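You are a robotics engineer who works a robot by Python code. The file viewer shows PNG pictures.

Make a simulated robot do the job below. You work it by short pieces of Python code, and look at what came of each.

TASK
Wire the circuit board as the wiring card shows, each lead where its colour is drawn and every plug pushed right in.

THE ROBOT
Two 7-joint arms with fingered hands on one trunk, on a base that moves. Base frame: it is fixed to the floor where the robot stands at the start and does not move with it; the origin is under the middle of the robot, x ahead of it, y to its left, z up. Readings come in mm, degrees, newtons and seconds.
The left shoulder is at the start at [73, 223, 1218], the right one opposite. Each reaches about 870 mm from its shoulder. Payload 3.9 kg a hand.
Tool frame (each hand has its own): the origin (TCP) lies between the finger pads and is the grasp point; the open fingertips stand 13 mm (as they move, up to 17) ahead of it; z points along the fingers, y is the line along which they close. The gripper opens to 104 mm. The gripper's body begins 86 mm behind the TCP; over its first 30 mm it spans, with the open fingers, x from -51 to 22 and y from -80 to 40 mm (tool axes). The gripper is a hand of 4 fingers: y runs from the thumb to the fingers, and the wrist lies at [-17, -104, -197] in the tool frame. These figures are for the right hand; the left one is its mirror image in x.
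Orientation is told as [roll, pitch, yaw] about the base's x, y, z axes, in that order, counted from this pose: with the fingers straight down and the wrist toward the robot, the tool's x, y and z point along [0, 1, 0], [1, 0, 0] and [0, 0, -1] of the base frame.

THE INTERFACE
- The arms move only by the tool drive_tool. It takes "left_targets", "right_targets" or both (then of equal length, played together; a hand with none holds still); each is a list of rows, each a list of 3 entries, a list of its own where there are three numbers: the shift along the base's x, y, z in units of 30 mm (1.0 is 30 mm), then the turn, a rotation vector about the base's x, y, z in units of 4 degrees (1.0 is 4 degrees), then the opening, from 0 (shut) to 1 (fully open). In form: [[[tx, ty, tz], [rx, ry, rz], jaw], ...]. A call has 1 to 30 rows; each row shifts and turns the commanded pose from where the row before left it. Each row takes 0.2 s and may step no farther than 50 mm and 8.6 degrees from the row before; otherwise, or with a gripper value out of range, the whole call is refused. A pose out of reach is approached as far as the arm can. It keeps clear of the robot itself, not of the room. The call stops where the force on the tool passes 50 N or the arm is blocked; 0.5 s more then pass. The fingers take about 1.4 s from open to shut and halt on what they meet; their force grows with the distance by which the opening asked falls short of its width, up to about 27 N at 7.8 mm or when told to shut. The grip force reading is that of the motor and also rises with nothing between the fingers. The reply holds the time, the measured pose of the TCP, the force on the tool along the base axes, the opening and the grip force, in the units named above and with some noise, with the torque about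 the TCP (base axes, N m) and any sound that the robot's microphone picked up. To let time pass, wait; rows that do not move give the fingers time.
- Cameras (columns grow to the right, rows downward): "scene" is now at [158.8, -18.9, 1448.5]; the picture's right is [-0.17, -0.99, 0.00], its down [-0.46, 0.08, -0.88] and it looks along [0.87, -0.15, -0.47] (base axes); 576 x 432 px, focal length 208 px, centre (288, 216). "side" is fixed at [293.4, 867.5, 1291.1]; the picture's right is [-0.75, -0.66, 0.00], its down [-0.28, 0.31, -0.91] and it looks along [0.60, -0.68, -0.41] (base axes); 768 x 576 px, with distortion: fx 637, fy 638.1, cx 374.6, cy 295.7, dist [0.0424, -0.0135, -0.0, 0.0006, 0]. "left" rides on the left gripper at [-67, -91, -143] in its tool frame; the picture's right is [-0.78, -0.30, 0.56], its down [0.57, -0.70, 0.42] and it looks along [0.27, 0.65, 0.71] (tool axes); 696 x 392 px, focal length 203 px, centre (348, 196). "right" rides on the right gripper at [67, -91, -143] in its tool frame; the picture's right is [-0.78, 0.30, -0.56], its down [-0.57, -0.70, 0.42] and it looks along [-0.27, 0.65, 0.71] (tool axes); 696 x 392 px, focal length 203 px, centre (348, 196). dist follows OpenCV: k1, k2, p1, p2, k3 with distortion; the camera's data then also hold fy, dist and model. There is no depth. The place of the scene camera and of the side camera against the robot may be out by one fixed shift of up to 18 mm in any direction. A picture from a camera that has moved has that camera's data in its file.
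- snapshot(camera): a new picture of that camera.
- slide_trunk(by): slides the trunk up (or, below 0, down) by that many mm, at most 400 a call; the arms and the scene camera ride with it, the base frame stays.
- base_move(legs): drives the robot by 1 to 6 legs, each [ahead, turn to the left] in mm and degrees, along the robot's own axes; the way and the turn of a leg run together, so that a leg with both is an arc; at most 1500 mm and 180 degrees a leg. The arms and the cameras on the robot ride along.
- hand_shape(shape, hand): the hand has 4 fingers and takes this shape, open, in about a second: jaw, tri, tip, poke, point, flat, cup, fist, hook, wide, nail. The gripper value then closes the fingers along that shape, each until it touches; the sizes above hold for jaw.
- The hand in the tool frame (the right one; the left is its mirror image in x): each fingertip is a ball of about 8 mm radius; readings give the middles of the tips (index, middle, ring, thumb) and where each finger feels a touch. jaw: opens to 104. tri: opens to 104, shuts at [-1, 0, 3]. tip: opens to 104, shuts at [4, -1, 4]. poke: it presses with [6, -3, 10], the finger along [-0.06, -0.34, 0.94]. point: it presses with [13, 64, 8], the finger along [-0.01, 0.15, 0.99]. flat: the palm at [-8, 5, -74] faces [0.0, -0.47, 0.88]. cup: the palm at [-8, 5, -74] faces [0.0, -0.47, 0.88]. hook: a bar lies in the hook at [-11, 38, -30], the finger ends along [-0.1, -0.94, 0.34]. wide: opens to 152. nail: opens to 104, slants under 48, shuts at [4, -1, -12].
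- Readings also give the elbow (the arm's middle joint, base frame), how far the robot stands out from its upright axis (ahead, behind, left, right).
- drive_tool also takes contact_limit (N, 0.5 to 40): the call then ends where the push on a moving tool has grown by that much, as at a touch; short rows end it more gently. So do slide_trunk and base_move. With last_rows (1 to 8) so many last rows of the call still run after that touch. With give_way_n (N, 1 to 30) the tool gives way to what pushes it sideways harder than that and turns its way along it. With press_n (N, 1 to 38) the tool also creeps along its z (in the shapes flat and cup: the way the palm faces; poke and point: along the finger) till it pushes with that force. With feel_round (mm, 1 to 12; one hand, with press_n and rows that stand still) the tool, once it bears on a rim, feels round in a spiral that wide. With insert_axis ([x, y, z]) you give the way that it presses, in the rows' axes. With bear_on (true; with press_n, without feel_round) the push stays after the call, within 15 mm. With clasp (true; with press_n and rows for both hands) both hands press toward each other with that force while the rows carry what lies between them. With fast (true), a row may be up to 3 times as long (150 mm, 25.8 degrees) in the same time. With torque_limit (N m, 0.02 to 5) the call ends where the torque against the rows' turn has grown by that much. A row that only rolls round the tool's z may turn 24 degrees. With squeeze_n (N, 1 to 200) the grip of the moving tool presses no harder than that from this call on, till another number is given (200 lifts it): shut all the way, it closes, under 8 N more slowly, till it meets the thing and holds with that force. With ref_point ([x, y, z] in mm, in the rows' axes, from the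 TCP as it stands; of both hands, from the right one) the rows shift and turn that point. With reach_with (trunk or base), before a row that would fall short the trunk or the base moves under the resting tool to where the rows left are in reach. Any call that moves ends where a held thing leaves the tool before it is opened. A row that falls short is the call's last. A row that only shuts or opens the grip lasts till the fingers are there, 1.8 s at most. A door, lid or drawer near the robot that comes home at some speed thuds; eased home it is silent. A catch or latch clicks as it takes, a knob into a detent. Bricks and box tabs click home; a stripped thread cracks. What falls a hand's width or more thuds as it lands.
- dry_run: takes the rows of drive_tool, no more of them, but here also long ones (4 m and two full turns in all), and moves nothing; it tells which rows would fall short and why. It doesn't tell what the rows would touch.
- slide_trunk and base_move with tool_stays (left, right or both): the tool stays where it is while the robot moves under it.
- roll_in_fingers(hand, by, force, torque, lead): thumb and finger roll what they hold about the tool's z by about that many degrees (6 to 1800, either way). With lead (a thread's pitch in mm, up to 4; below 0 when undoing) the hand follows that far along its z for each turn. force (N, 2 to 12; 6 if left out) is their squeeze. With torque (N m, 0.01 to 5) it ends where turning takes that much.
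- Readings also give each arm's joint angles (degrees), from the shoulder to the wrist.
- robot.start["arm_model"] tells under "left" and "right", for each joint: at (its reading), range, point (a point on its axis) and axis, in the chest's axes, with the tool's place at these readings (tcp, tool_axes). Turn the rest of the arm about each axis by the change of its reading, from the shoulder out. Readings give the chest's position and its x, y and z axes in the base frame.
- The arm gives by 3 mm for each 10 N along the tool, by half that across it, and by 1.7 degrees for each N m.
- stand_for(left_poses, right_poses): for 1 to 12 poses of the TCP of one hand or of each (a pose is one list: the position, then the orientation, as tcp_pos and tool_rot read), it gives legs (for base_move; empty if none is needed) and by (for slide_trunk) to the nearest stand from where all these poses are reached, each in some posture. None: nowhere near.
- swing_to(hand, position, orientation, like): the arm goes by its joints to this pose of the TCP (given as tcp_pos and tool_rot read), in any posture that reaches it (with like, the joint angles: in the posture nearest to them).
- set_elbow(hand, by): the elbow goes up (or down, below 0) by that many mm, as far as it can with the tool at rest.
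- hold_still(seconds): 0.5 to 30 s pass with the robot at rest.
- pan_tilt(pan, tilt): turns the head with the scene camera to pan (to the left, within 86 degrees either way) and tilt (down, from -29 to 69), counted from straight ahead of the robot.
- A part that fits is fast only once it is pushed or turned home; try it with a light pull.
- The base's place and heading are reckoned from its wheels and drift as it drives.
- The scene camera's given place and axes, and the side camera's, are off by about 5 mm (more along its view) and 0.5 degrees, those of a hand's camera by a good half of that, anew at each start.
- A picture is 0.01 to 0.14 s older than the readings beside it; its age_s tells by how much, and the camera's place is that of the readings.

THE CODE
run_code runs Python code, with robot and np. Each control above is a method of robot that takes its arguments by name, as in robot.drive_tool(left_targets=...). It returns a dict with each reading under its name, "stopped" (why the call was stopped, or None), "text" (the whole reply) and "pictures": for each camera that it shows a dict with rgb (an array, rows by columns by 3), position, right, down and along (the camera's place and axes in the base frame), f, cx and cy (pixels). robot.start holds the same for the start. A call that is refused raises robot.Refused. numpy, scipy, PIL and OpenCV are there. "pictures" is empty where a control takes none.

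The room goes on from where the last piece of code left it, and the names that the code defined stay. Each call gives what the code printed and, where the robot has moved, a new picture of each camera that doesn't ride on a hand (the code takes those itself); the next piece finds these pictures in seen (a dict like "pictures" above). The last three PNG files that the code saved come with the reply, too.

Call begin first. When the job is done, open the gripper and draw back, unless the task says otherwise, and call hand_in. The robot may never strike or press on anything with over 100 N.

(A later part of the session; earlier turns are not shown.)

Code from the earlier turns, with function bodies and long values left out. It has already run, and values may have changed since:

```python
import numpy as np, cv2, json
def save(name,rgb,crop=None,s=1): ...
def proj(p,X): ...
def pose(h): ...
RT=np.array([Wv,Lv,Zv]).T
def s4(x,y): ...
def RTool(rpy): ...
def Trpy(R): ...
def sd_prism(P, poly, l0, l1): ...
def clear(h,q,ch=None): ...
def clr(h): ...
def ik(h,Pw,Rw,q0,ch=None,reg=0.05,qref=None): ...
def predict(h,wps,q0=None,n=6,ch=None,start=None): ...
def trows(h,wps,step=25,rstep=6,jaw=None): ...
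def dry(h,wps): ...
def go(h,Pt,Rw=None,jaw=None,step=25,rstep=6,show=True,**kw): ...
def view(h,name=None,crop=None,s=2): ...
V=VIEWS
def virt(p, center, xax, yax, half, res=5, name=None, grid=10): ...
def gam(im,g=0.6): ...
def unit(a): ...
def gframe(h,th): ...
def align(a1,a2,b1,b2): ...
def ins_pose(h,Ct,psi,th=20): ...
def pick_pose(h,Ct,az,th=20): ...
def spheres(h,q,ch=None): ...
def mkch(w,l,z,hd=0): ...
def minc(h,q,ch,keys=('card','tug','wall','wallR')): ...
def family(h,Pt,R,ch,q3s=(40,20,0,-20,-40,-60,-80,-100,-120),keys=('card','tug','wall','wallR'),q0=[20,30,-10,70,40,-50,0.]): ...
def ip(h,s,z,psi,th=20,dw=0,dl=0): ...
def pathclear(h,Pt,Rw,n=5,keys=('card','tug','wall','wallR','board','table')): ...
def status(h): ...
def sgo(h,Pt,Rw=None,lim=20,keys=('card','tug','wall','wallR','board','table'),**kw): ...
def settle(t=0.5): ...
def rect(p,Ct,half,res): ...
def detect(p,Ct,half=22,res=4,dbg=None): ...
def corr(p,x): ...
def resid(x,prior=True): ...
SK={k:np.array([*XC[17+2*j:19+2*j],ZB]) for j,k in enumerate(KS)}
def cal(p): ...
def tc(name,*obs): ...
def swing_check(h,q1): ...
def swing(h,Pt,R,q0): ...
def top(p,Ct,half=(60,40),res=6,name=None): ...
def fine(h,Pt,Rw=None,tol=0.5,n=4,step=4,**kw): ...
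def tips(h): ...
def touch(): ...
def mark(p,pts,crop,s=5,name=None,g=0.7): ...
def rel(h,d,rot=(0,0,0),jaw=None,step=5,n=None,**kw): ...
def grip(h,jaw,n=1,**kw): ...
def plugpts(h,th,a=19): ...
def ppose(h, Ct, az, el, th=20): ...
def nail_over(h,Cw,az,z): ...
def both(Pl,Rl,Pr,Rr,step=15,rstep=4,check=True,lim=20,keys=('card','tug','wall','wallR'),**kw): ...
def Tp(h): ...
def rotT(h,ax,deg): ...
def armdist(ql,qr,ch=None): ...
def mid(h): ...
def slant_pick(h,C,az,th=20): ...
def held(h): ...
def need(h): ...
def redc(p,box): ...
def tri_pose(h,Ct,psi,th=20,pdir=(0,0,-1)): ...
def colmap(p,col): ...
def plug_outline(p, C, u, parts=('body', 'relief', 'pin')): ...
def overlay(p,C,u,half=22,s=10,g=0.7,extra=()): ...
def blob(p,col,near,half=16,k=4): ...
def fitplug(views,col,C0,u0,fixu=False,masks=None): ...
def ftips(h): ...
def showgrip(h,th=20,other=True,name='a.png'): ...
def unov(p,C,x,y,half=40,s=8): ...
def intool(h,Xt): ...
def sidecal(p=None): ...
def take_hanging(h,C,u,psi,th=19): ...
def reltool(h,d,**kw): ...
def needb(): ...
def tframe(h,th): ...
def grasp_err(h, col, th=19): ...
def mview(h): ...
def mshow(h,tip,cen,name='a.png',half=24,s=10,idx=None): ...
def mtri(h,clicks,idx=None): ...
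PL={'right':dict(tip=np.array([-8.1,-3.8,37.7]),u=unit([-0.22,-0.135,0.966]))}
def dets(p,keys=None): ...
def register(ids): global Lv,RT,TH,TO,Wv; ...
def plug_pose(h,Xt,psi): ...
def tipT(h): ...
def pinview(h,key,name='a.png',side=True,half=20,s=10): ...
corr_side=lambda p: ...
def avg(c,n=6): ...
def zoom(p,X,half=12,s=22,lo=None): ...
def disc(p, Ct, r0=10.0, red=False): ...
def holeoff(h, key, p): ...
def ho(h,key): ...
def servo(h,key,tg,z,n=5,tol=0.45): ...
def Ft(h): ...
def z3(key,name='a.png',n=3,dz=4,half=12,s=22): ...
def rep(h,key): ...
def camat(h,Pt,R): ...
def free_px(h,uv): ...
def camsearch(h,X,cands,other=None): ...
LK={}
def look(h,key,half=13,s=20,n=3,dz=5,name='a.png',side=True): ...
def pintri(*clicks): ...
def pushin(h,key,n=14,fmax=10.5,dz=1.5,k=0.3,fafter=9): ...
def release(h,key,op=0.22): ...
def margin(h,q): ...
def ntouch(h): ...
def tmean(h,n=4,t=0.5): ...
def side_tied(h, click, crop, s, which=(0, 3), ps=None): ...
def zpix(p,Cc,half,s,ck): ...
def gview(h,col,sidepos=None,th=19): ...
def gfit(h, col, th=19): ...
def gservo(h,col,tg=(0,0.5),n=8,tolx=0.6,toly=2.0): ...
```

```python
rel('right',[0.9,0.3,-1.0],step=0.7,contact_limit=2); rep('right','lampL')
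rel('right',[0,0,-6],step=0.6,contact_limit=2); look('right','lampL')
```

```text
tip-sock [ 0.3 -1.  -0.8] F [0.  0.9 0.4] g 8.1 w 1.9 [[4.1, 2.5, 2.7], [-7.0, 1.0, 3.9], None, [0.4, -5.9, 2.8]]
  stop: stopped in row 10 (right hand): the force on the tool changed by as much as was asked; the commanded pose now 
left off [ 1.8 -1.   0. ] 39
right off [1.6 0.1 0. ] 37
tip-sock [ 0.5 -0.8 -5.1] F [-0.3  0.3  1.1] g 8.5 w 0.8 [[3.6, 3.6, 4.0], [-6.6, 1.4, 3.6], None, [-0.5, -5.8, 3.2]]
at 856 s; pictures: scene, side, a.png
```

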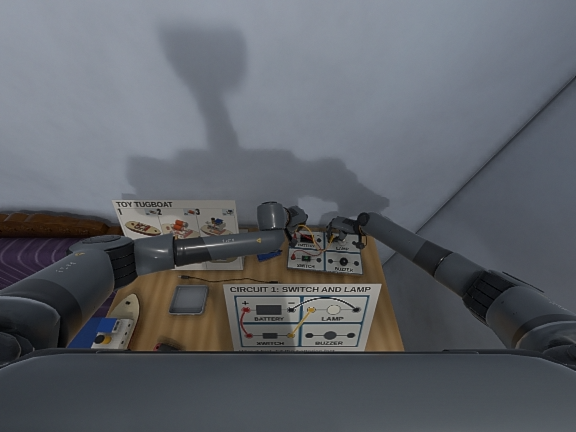

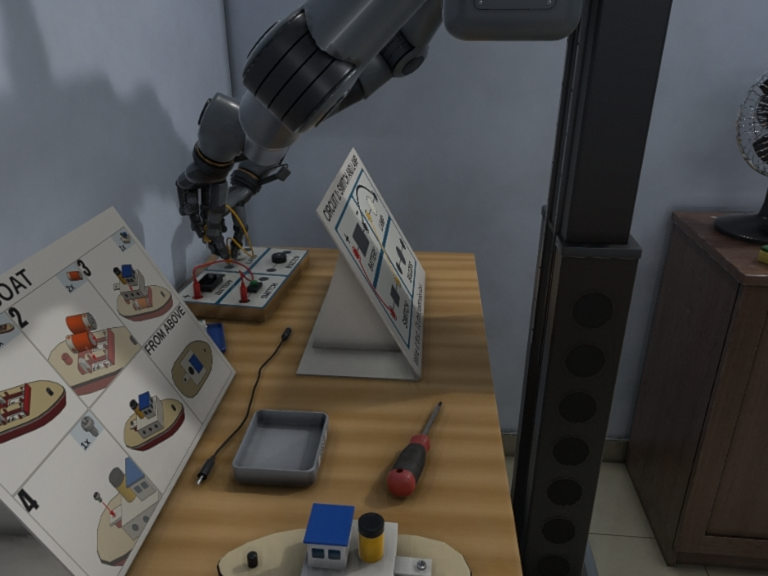

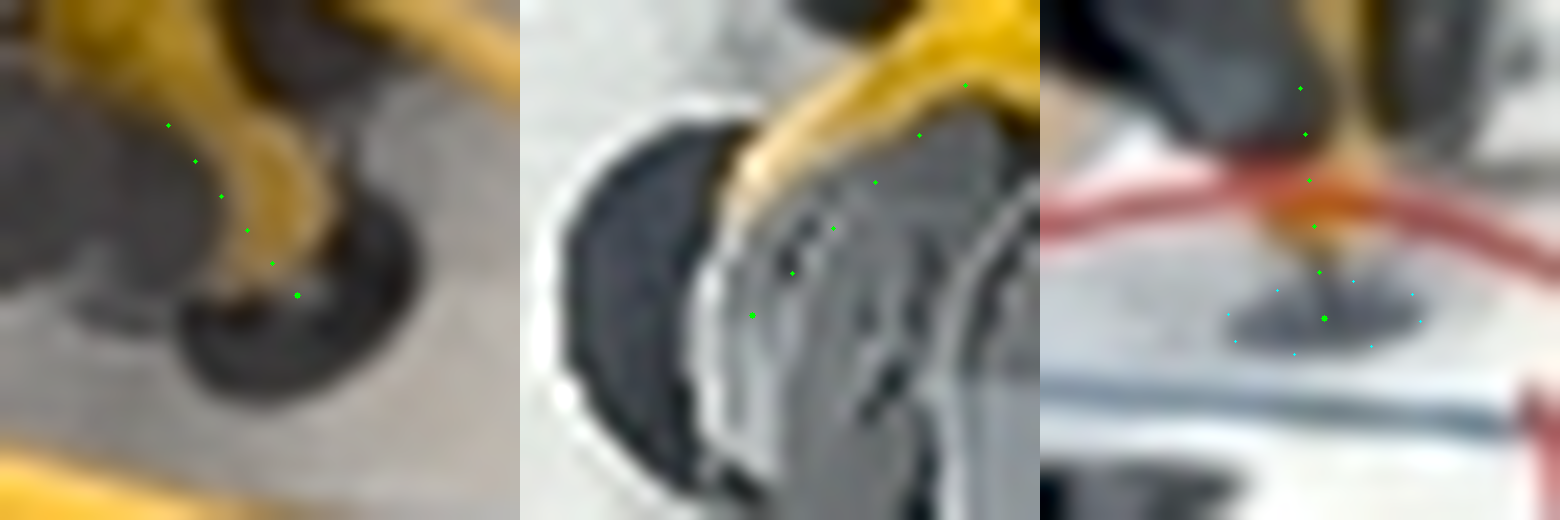

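```python
s=pushin('right','lampL',fmax=11.5); print(s); status('right')
A=z3('lampL',half=16,s=16)
```

```text
tip-sock [ 0.5 -0.7 -5.5] F [-0.1 -0.2  2.3] g 10.3 w 1.2 [[4.1, 2.6, 4.0], [-7.7, 1.6, 5.0], None, [0.0, -5.6, 2.6]]
tip-sock [-1.  -1.6 -6.3] F [ 0.7 -0.4  1. ] g 8.0 w 2.1 [[3.8, 3.5, 3.2], [-7.0, 2.3, 6.1], None, [0.2, -6.0, 2.8]]
tip-sock [ 1.6 -1.2 -7.1] F [ 0.7 -0.   2.1] g 10.1 w 2.6 [[4.3, 3.0, 2.3], [-7.0, 2.1, 6.0], None, [-0.3, -6.7, 2.7]]
tip-sock [ 1.7  0.1 -8.2] F [ 0.6 -0.6  4.6] g 12.1 w 1.7 [[4.6, 3.0, 3.2], [-6.7, 2.4, 6.7], None, [-0.6, -5.7, 3.0]]
tip-sock [ 1.1 -0.3 -8.6] F [-0.1  0.1  6.3] g 11.9 w 1.8 [[4.5, 3.4, 3.2], [-6.5, 1.9, 6.9], None, [0.0, -6.0, 3.4]]
tip-sock [  1.5   1.4 -10.2] F [-1.4  0.6  9.3] g 11.9 w 2.2 [[3.9, 2.7, 3.1], [-6.5, 2.2, 6.3], None, [-0.1, -6.2, 3.2]]
tip-sock [  1.7   0.3 -11. ] F [-2.1  0.5 11.1] g 11.6 w 1.9 [[4.1, 3.5, 3.1], [-6.5, 2.1, 6.4], None, [0.3, -5.5, 2.9]]
  >> heard: snap
tip-sock [  0.6   0.5 -15. ] F [-0.7  0.3  7.1] g 11.6 w 2.6 [[4.9, 3.3, 3.2], [-7.3, 1.7, 6.9], None, [0.6, -6.6, 3.2]]
SNAP
tip-sock [  0.4  -0.7 -15.5] F [-0.2 -0.3  8. ] g 12.3 w 2.6 [[4.1, 3.0, 3.2], [-6.5, 1.7, 6.2], None, [0.6, -5.6, 2.8]]
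tip-sock [  0.4  -0.4 -15.7] F [-0.2 -0.5 10.6] g 12.2 w 2.3 [[4.0, 3.4, 3.4], [-6.8, 1.8, 6.5], None, [-0.2, -6.0, 3.0]]
True
right T [503.6 202.9 808. ] [10.6 -6.3 43.7] clear (47, 'wall', 'ring') q [ 24  37 -49  66  92 -30 -46] F [-0.2 -0.5 10.6] w 2.3 g 12.2
at 868 s; pictures: scene, side, a.png
```

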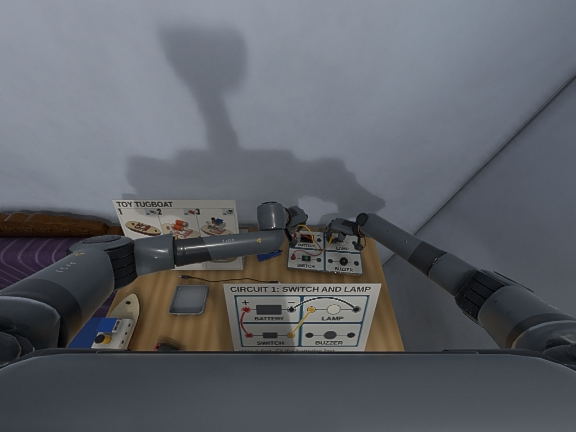

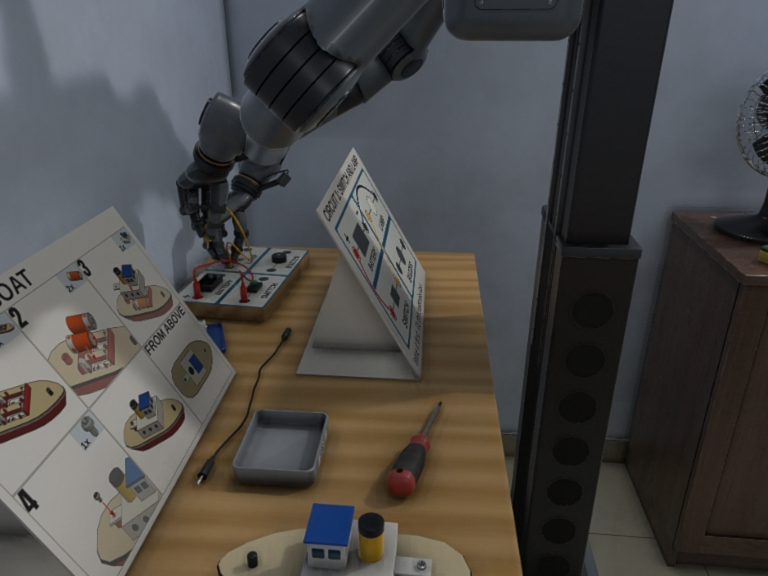

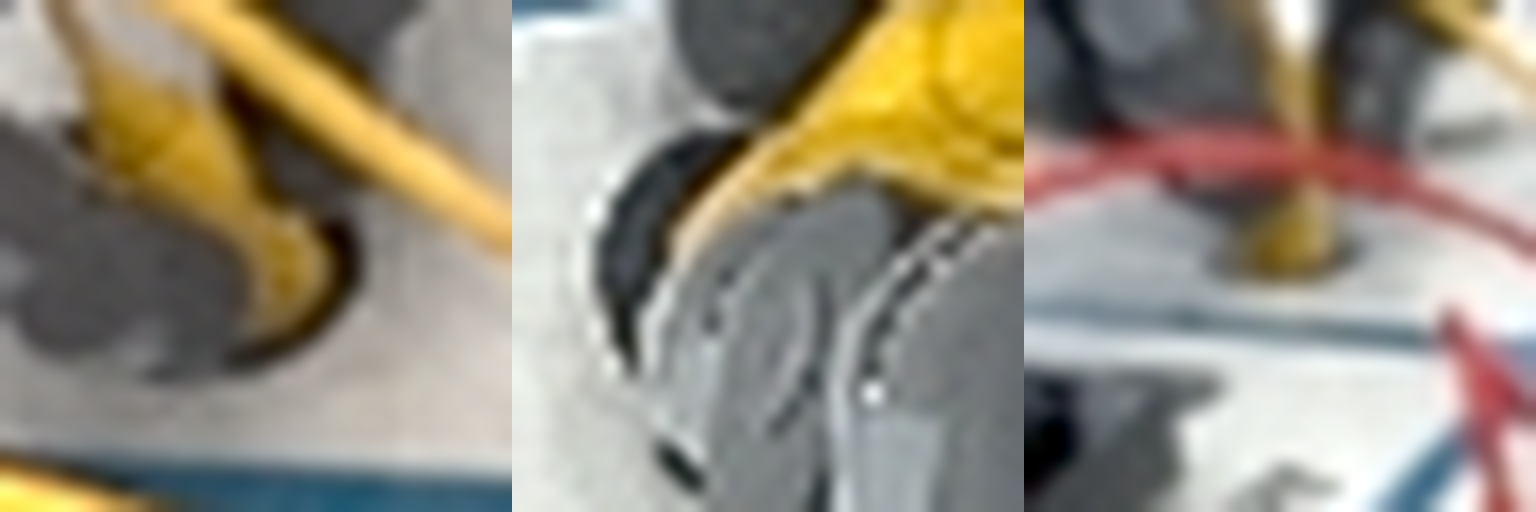

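```python
def release(h,key,op=0.22,back=24,dirn=None):
    for i in range(10):
        F=Ft(h); lat=np.clip(F[:2]*0.3,-0.8,0.8)
        rel(h,[lat[0],lat[1],1.2],step=1.2); settle()
        if Ft(h)[2]<-0.7: break
    rep(h,key)
    grip(h,op); settle(); rep(h,key)
    m=1 if h=='right' else -1; ax=RT.T@pose(h)[1]@np.array([-m,0,0.]); ax[2]=0; ax=unit(ax) if dirn is None else unit(np.array(dirn,float))
    rel(h,ax*3+[0,0,16],step=3,contact_limit=3); grip(h,0.32)
    rel(h,ax*back+[0,0,35],step=5,contact_limit=3); status(h)
release('right','lampL',back=14)
rel('right',[-5,-40,40],step=8,contact_limit=3); status('right'); need('left')
A=z3('lampL',half=42,s=6,dz=20,name='b.png')
save('a.png',np.vstack([gam(A[0]['rgb'],0.75),gam(A[1]['rgb'],0.75)]),s=1.5)
```

```text
tip-sock [ -0.4   0.  -13.5] F [ 0.3  0.7 -1.7] g 8.5 w 0.8 [[3.7, 2.9, 4.2], [-6.6, 1.4, 6.3], None, [-0.9, -5.8, 2.8]]
tip-sock [ -0.5  -0.1 -13.2] F [-0.4 -0.   0. ] g 0.1 w 23.0 None
right T [515.4 189.7 861.6] [10.8 -5.9 43.6] clear (34, 'wall', 'ring') q [ 24  45 -48  78  88 -33 -35] F [ 0.3  0.1 -0.7] w 32.3 g 0.1
right T [511.6 151.8 901.8] [10.8 -6.  43.5] clear (37, 'wall', 'ring') q [ 22  53 -45  84  92 -35 -36] F [-0.4 -0.2  0.5] w 32.3 g 0.1
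at 884 s; pictures: scene, side, b.png, a.png
```

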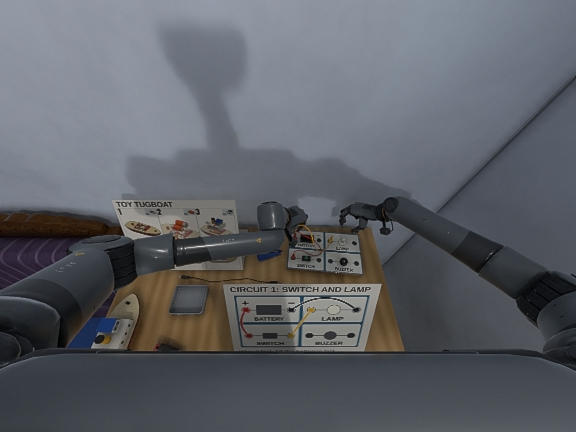

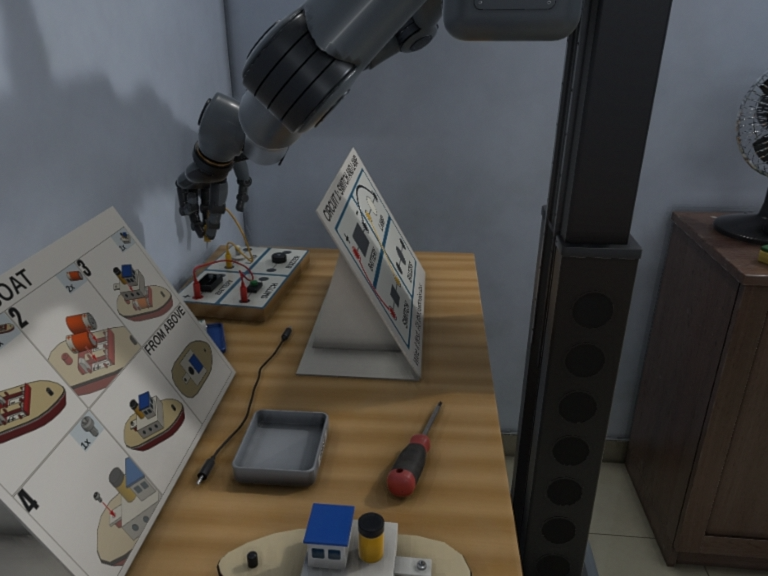

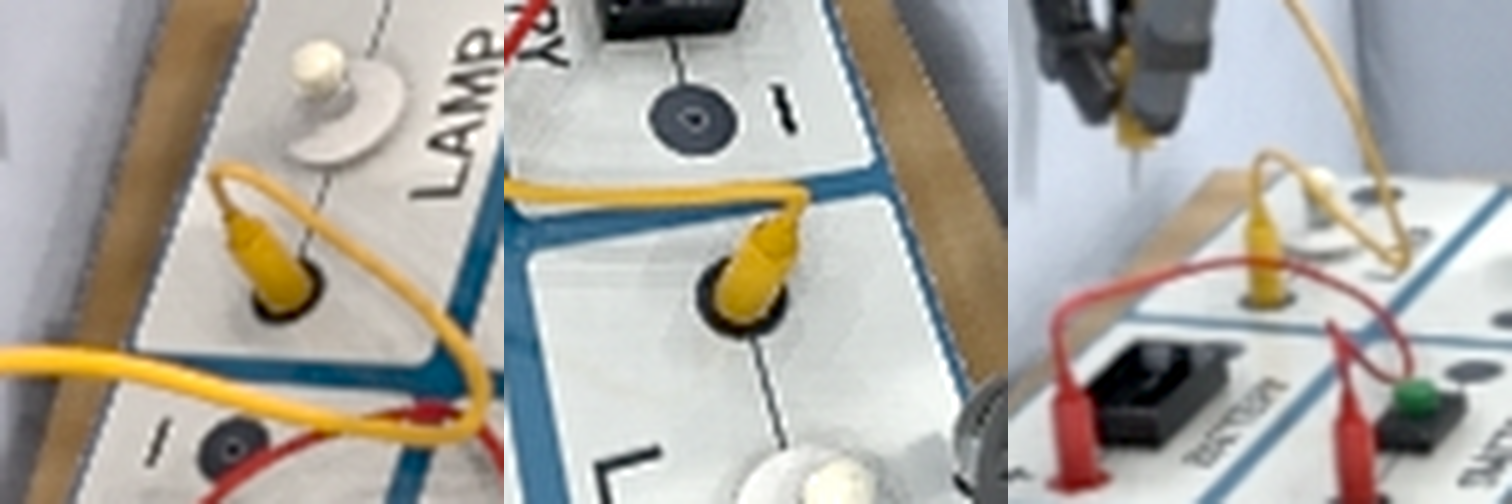

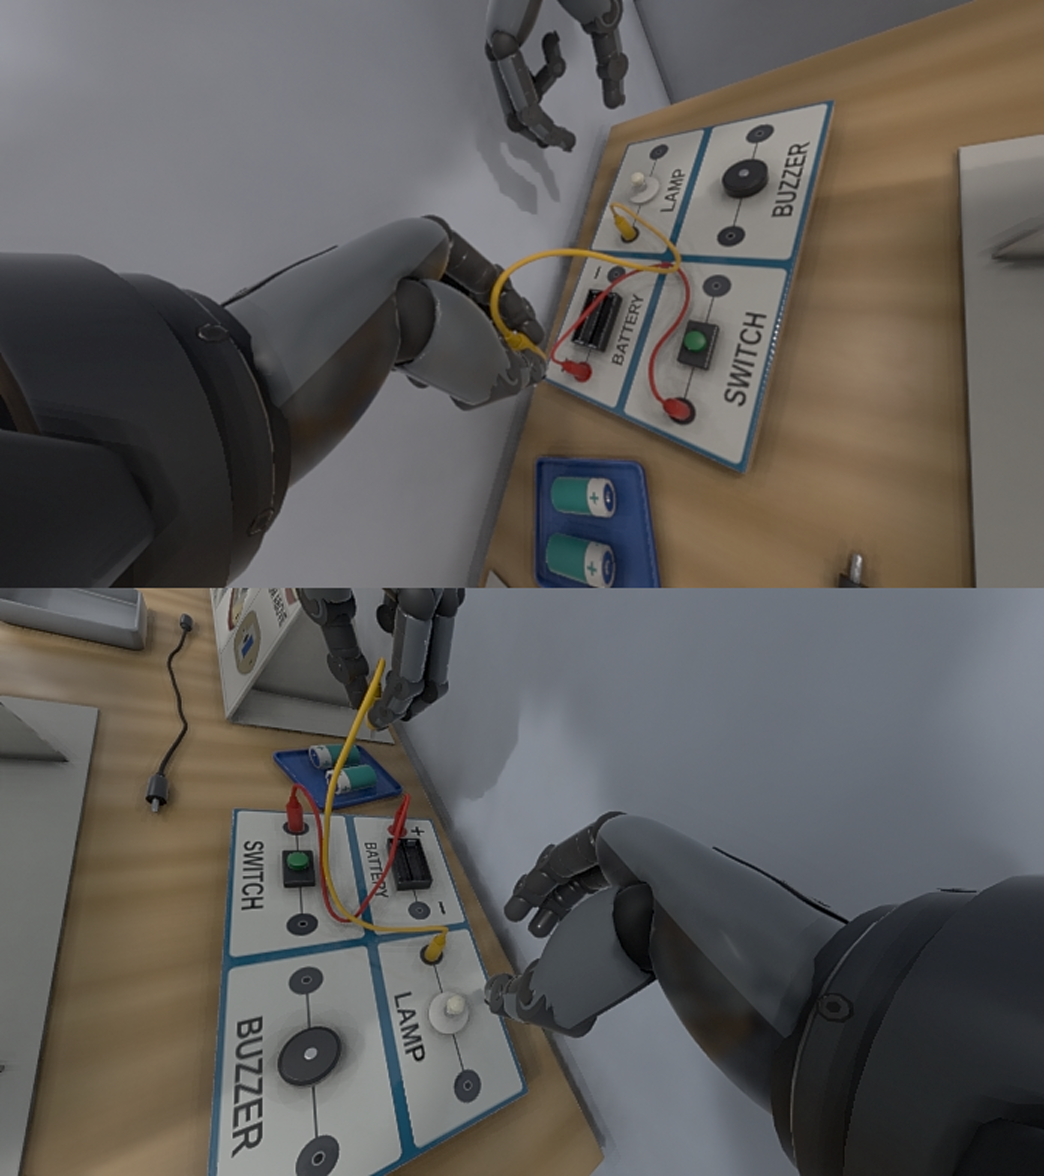

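```python
psiL=-72
wl=[plug_pose('left',SK['swR']+[10,40,110],psiL)]+[plug_pose('left',SK['swR']+[0,0,dz],psiL) for dz in (70,22,-15)]
q=predict('left',wl)
Rc=RTool([5,-15,48]); qr=predict('right',[([490,150,870],Rc)]); print(armdist(q,qr))
```

```text
-> [427.4  297.88 933.04] err 0.1 q [ 55.  33. -87.  90.  81. -26.  -9.] {'tug': (79, 'housing'), 'wall': (56, 'housing')}
-> [417.4  257.88 893.04] err 0.0 q [ 53.  23. -89.  80.  79. -23.  -9.] {'wall': (58, 'housing')}
-> [417.4  257.88 845.04] err 0.0 q [ 49.  16. -87.  68.  88. -23. -23.] {'card': (77, 'cam'), 'board': (63, 'thumb'), 'wall': (67, 'housing')}
-> [417.4  257.88 808.04] err 0.0 q [ 45.   9. -82.  55.  95. -25. -39.] {'card': (64, 'fore'), 'table': (57, 'thumb'), 'board': (26, 'thumb'), 'wall': (78, 'housing')}
-> [490, 150, 870] err 0.0 q [ 13.  49. -38.  83. 101. -31. -60.] {'wall': (43, 'ring')}
(68, 'palm', 'index')
at 884 s; pictures: none, as the robot has not moved
```

```python
sgo('right',[490,150,870],Rc,step=8,rstep=3)
for k in range(3):
    sgo('left',*wl[k],step=7,rstep=2.5); need('left')
look('left','swR',half=22,s=12,dz=14,name='b.png')
save('a.png',np.vstack([gam(LK['c'][0][0]['rgb'],0.75),gam(LK['c'][1][0]['rgb'],0.75)]),s=1.5)
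```

```text
right T [489.5 148.1 869.2] [  5.  -15.2  48.2] clear (71, 'wall', 'ring') q [ 13  49 -37  82 102 -32 -61] F [-0.2 -0.5  0.2] w 32.3 g 0.1
left T [426.5 299.1 934.3] [-12.7  -5.  -71.8] clear (55, 'wall', 'housing') q [ 61  33 -93  90  84 -21  -6] F [-0.6  1.1  0.5] w 2.7 g 8.7
left T [418.3 255.2 893. ] [-12.6  -5.3 -71.9] clear (65, 'wall', 'housing') q [ 57  22 -94  80  82 -19  -7] F [-0.1 -0.2  0.9] w 2.7 g 8.7
left T [416.8 257.6 845.2] [-12.6  -5.9 -72.5] clear (77, 'card', 'cam') q [ 52  16 -89  68  93 -21 -26] F [-0.1 -1.2  1.2] w 2.7 g 8.3
left off [0.3 1.3 0. ] 60
right off [1.6 0.1 0. ] 76
tip-sock [-0.3 -0.4 22.4] F [ 0.1  0.1 -0.2] g 8.1 w 2.7 [[-4.2, 5.8, 3.0], [6.0, 3.3, 4.9], None, [1.6, -3.6, 3.2]]
at 893 s; pictures: scene, side, b.png, a.png
```

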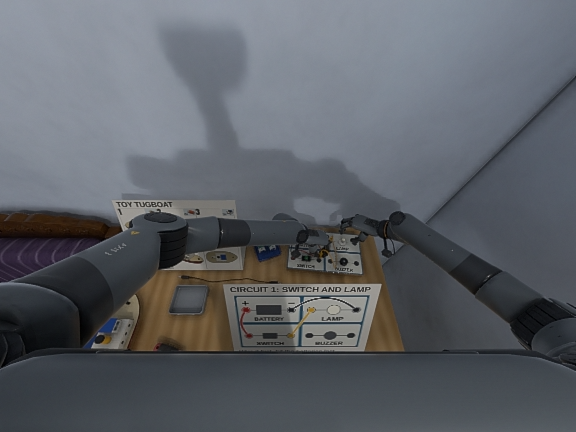

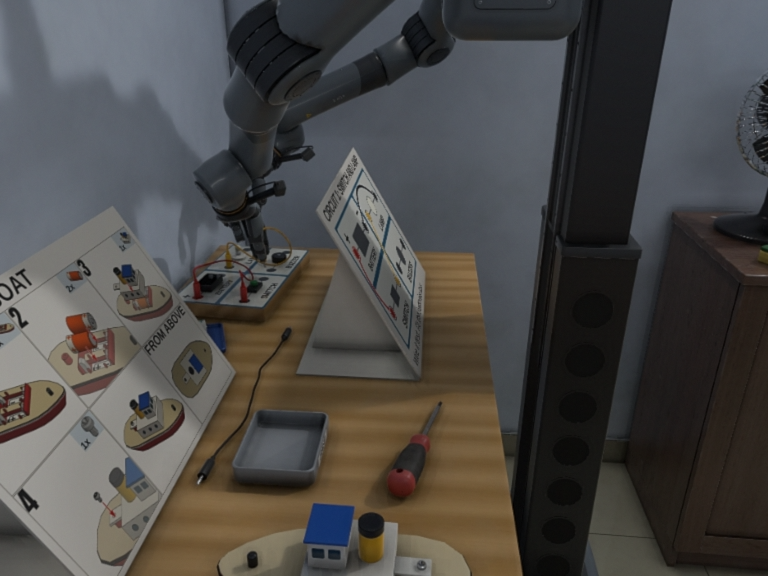

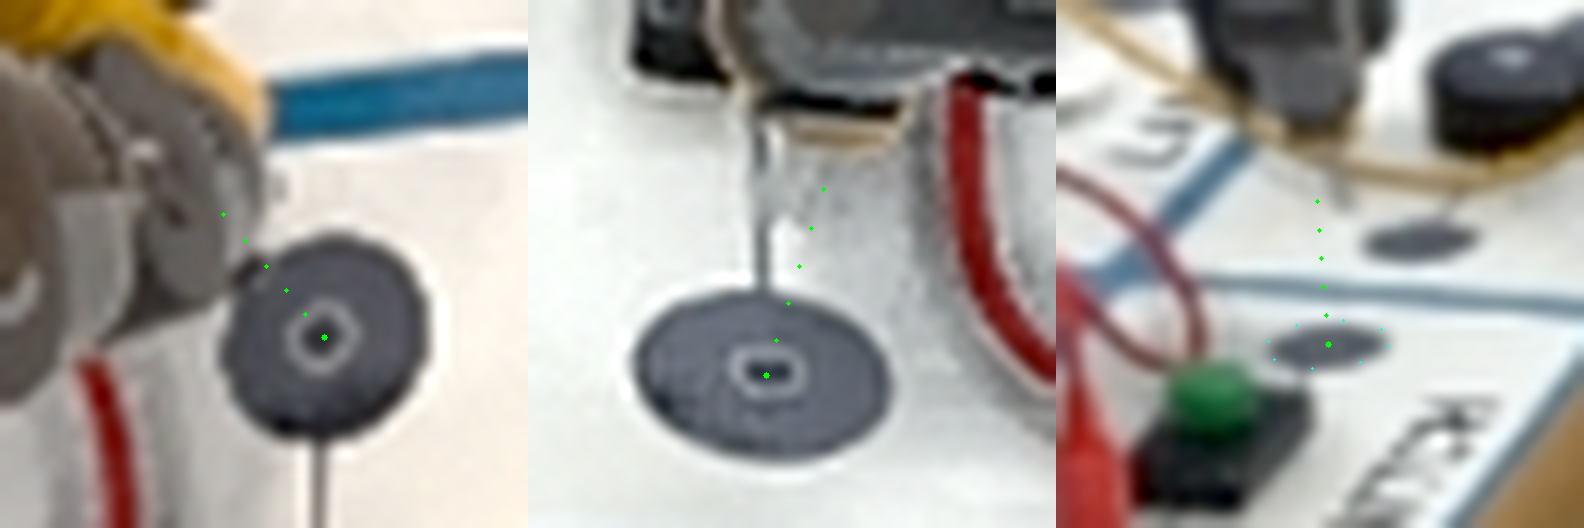

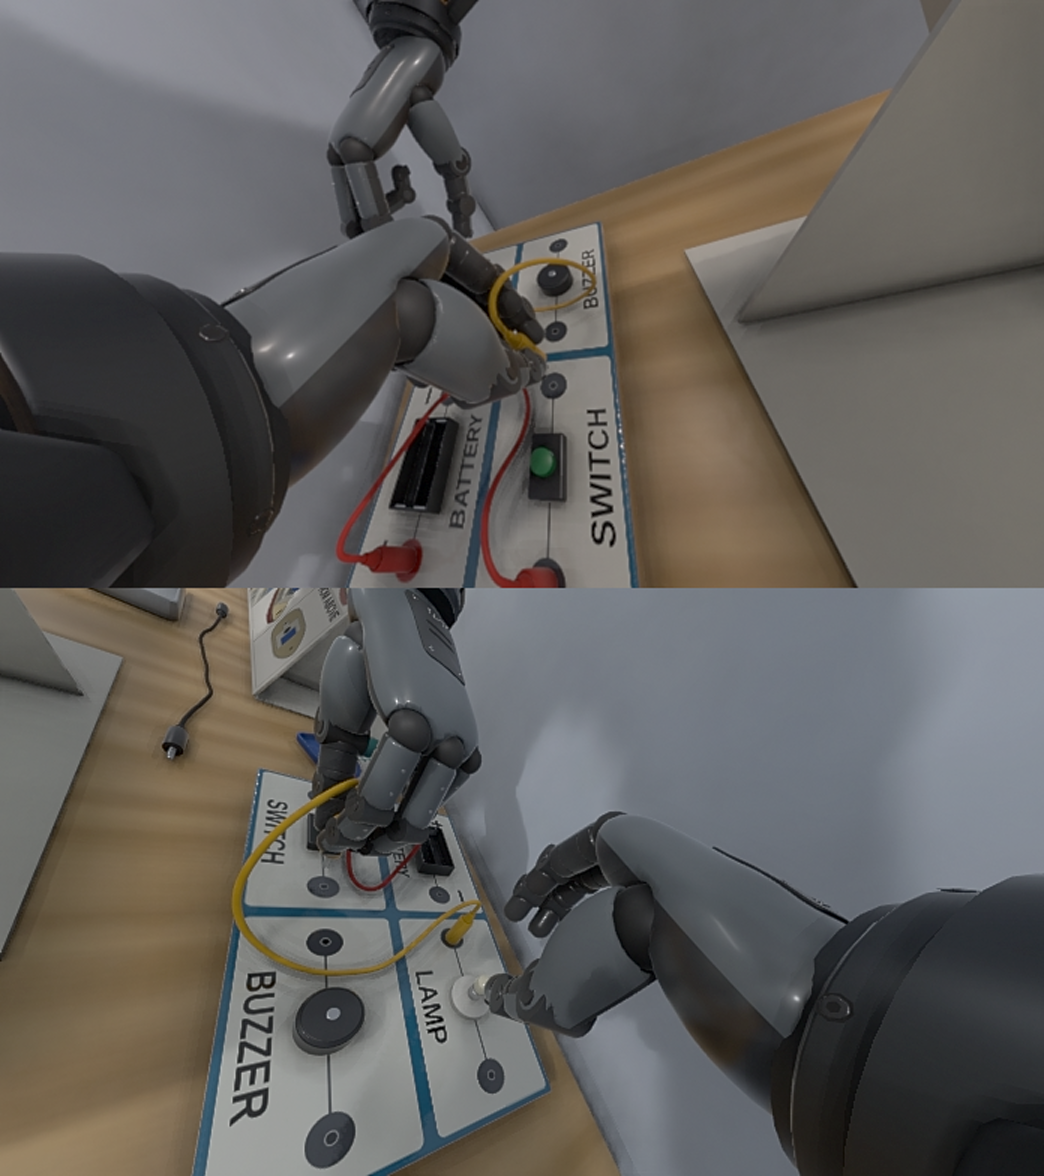

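```python
print(ftips('left'),tmean('left'))
look('left','swR',half=18,s=15,dz=34,n=5)
```

```text
[[-8.2, 9.0, 4.5], [10.5, 6.8, 3.5], [30.6, -4.3, -63.8], [0.5, -10.5, 3.0]] ([[-4.0, 5.9, 2.9], [6.2, 3.6, 5.3], [1.0, -4.0, 3.0]], 2.7)
left off [0.3 1.4 0. ] 62
right off [1.6 0.1 0. ] 76
tip-sock [-0.3 -0.4 22.4] F [-0.1 -0.1  0.2] g 7.8 w 2.7 [[-3.8, 5.8, 3.0], [5.6, 3.8, 4.5], None, [1.4, -4.1, 2.6]]
at 896 s; pictures: scene, side, a.png
```

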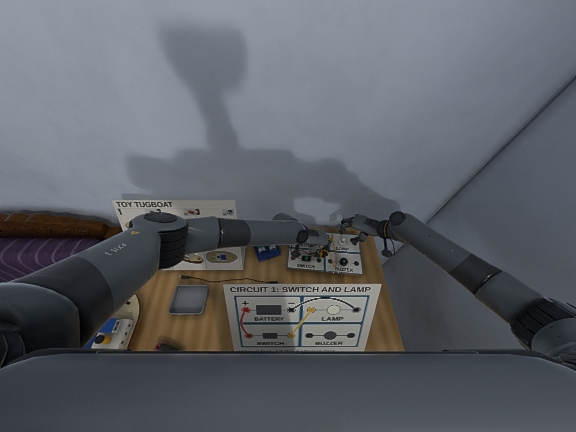

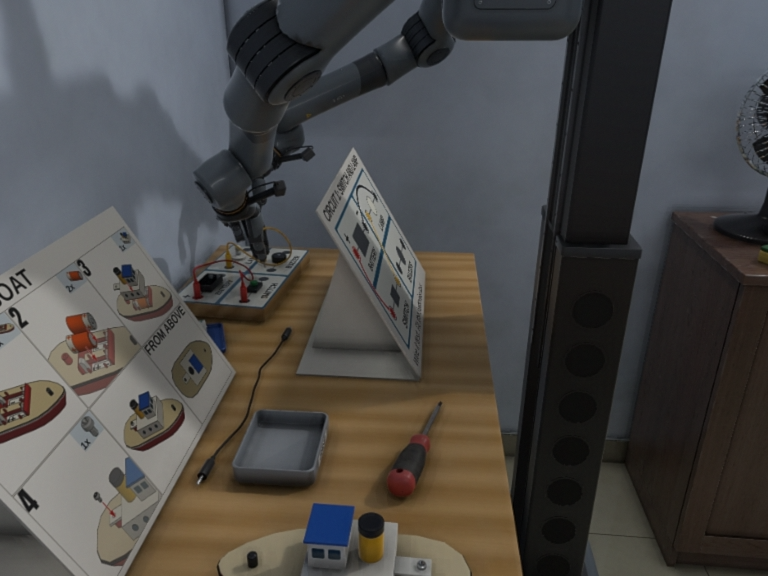

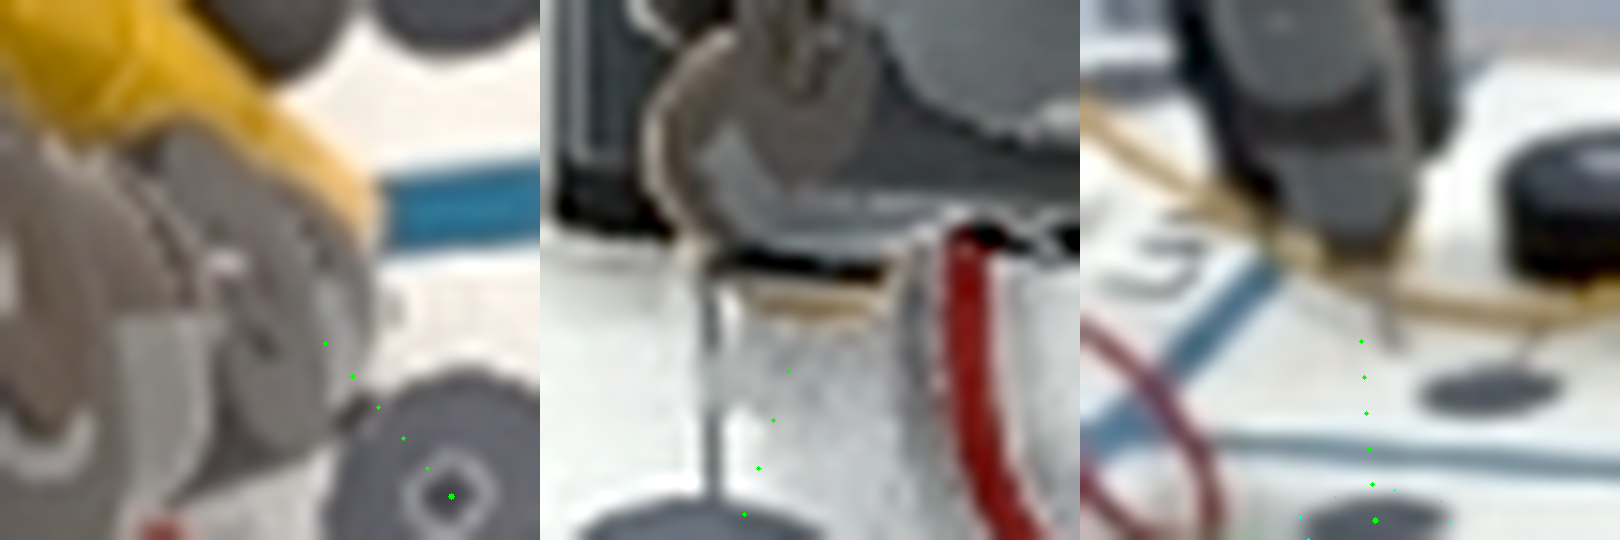

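```python
d1=pintri((380,308),(762,398),(1397,348))
d1b=pintri((380,308),None,(1397,348))
d2=pintri(None,(812,275),(1372,258))
d3=pintri((58,25),None,None) if False else None
P,R=pose('left'); off=np.array([0.3,1.4,0])
for d in (d1,d1b,d2): print(intool('left',SK['swR']+d+off))
ims=[]
for i in (184,188,len(V)-2):
    print(i,V[i]['hand']); ims.append(cv2.resize(gam(V[i]['rgb'][205:265,320:380],0.7),None,fx=8,fy=8,interpolation=cv2.INTER_LANCZOS4))
save('a.png',np.hstack(ims))
```

```text
pin-hole [-3.1 -2.4 23.8] [0.5, 1.6, 1.1]
pin-hole [-3.6 -2.7 23.3] [0.3, 0.3]
pin-hole [-1.4 -2.  36.1] [0.5, 0.5]
[ 3.5 -2.3 32. ]
[ 3.  -2.2 32.6]
[ 2.5 -0.9 19.6]
184 left
188 left
203 left
at 896 s; pictures: a.png
```

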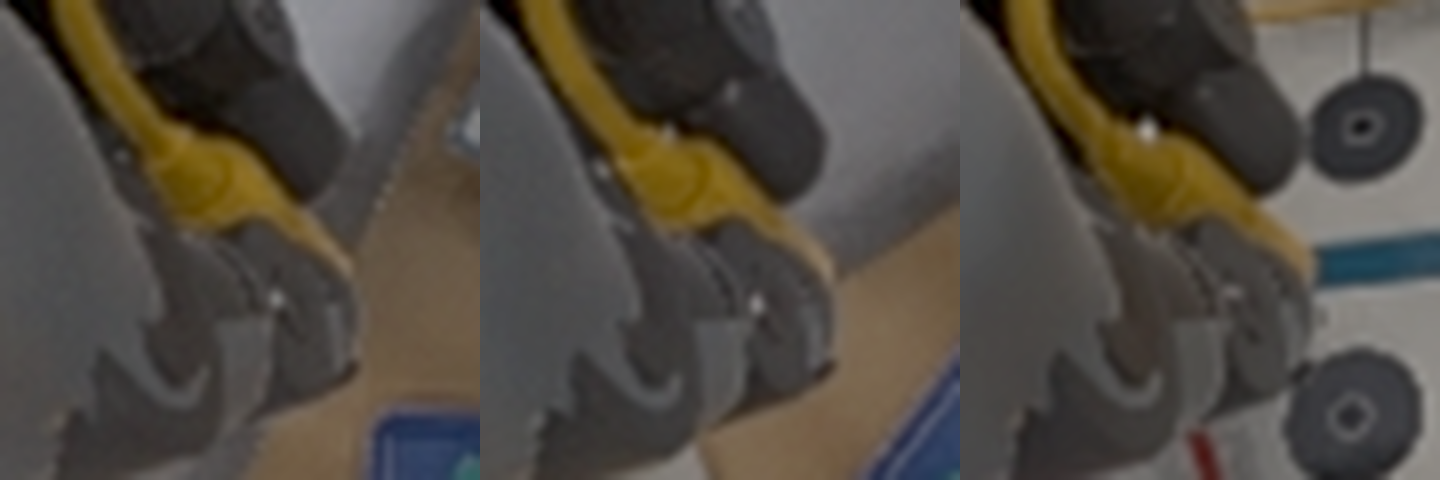

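```python
PL['left']={'tip':np.array([3.2,-2.2,32.4]),'u':unit(np.array([0.07,-0.1,0.992]))}
Pt,R=plug_pose('left',SK['swR']+[0.3,1.4,20],psiL); print(Trpy(R)); predict('left',[plug_pose('left',SK['swR']+[0.3,1.4,-15],psiL)])
sgo('left',Pt,R,step=4,rstep=1.5); need('left')
go('left',*plug_pose('left',SK['swR']+[0.3,1.4,7],psiL),step=3,show=False); status('left')
look('left','swR',dz=8)
```

```text
[ -4.   -5.7 -72. ]
-> [415.8  258.79 807.2 ] err 0.0 q [ 45.  13. -92.  64.  64. -14.  -7.] {'card': (48, 'cam'), 'table': (56, 'thumb'), 'board': (25, 'thumb')}
left T [415.4 260.3 843.1] [ -4.1  -5.9 -71.7] clear (51, 'card', 'cam') q [ 47  18 -92  74  52 -16   7] F [-1.1 -0.3 -1. ] w 2.7 g 8.9
left T [415.4 259.  828.9] [ -3.9  -5.4 -72.2] clear (51, 'card', 'cam') q [ 48  16 -94  70  55 -14   4] F [0.3 0.4 0.4] w 2.7 g 8.4
left off [0.6 0.1 0. ] 50
right off [ 1.6 -0.   0. ] 49
tip-sock [0.  1.7 6.9] F [ 0.2 -0.   0. ] g 8.7 w 2.7 [[-4.7, 5.9, 2.2], [6.5, 3.7, 3.5], None, [0.6, -3.2, 3.7]]
at 899 s; pictures: scene, side, a.png
```

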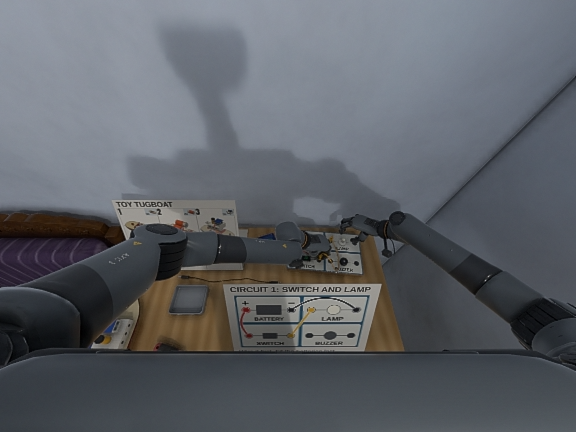

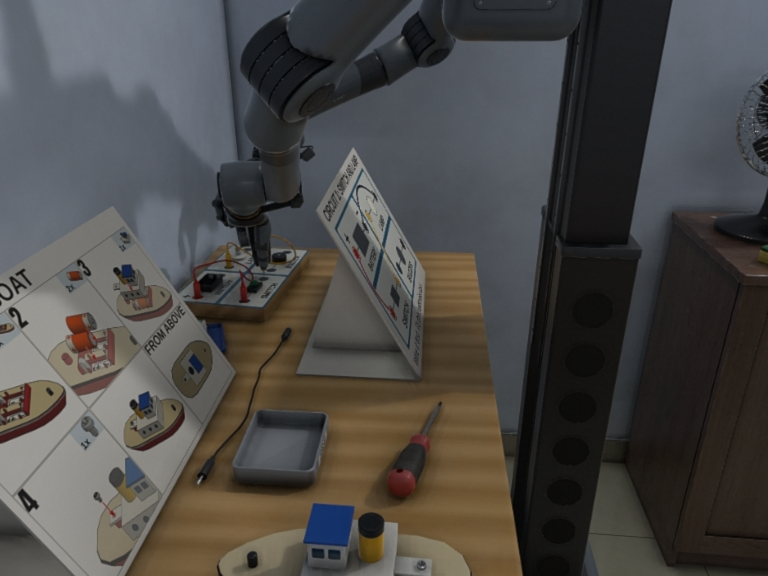

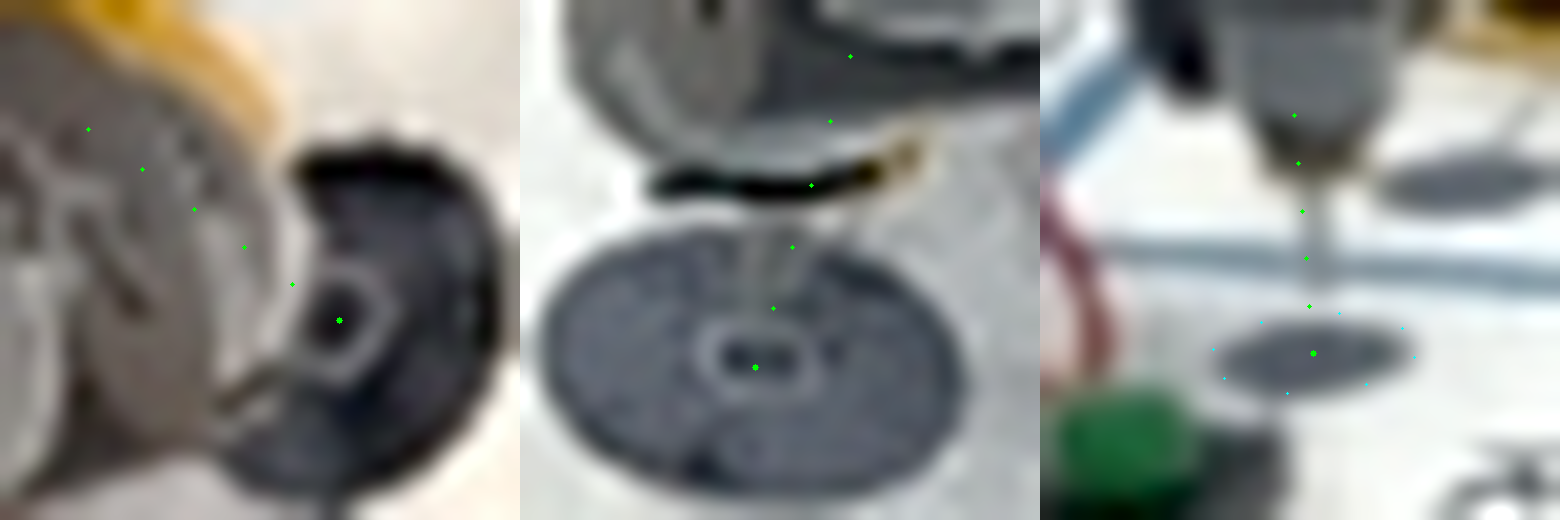

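```python
pintri(None,(761,312),(1317,295)); pintri((288,250),(761,312),(1317,295)); 
p0=LK['c'][0]; print(p0[1]); 
P,R=pose('left'); u=proj(cal(V[-2]),P+R@PL['left']['tip']); print('model tip in own zoom',(u-p0[1][:2]+.5)*20)
```

```text
pin-hole [-0.6 -1.1  5.8] [0.1, 0.1]
pin-hole [-0.6 -1.2  5.9] [0.3, 0.2, 0.2]
(350, 232, 20)
model tip in own zoom [285.60465308 297.12114483]
at 899 s; pictures: none, as the robot has not moved
```

```python
rel('left',[0.6,0.8,-3.5],step=1,contact_limit=2); look('left','swR',dz=5)
```

```text
left off [-0.8 -0.3  0. ] 51
right off [1.5 0.1 0. ] 41
tip-sock [1.6 2.6 2.2] F [ 0.3  0.3 -0.5] g 8.6 w 2.7 [[-4.2, 6.7, 2.4], [6.0, 3.2, 3.6], None, [0.7, -2.9, 3.8]]
at 901 s; pictures: scene, side, a.png
```

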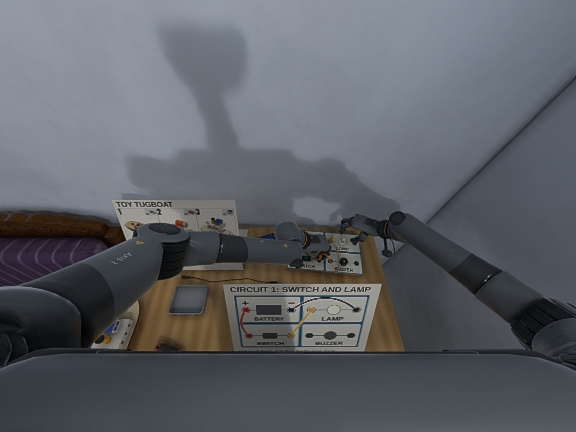

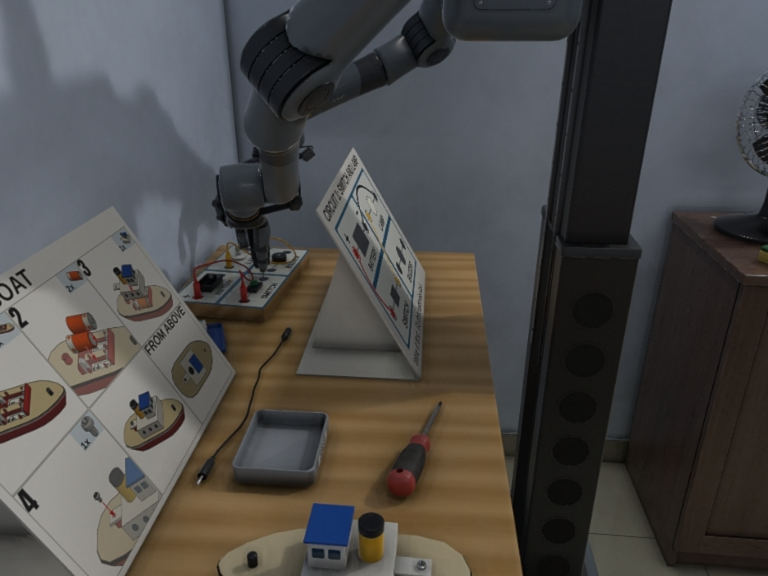

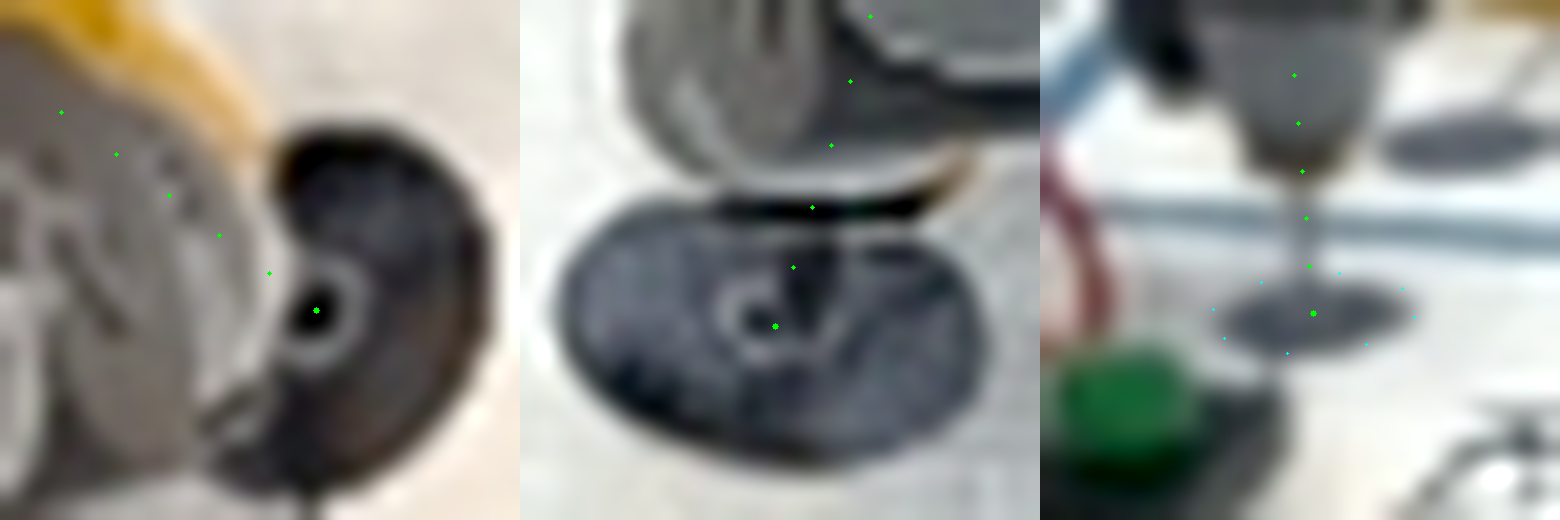

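```python
pintri(None,(796,325),(1301,285))
rel('left',[-1.0,0.4,-0.8],step=0.7,contact_limit=2); rep('left','swR')
rel('left',[0,0,-6],step=0.6,contact_limit=2); look('left','swR')
```

```text
pin-hole [ 1.  -1.5  2.2] [0.5, 0.5]
tip-sock [0.6 1.6 1. ] F [0.1 0.2 0.1] g 8.2 w 2.7 [[-4.0, 5.5, 2.9], [6.3, 3.7, 4.1], None, [0.7, -2.6, 2.6]]
  stop: stopped in row 10 (left hand): the force on the tool changed by as much as was asked; the commanded pose now l
left off [-0.9  1.9  0. ] 40
right off [ 1.5 -0.2  0. ] 30
tip-sock [-0.1  2.5 -3.5] F [ 0.1 -0.   0.4] g 8.4 w 2.5 [[-4.5, 5.9, 3.2], [5.9, 3.4, 4.8], None, [1.4, -2.7, 3.3]]
at 905 s; pictures: scene, side, a.png
```

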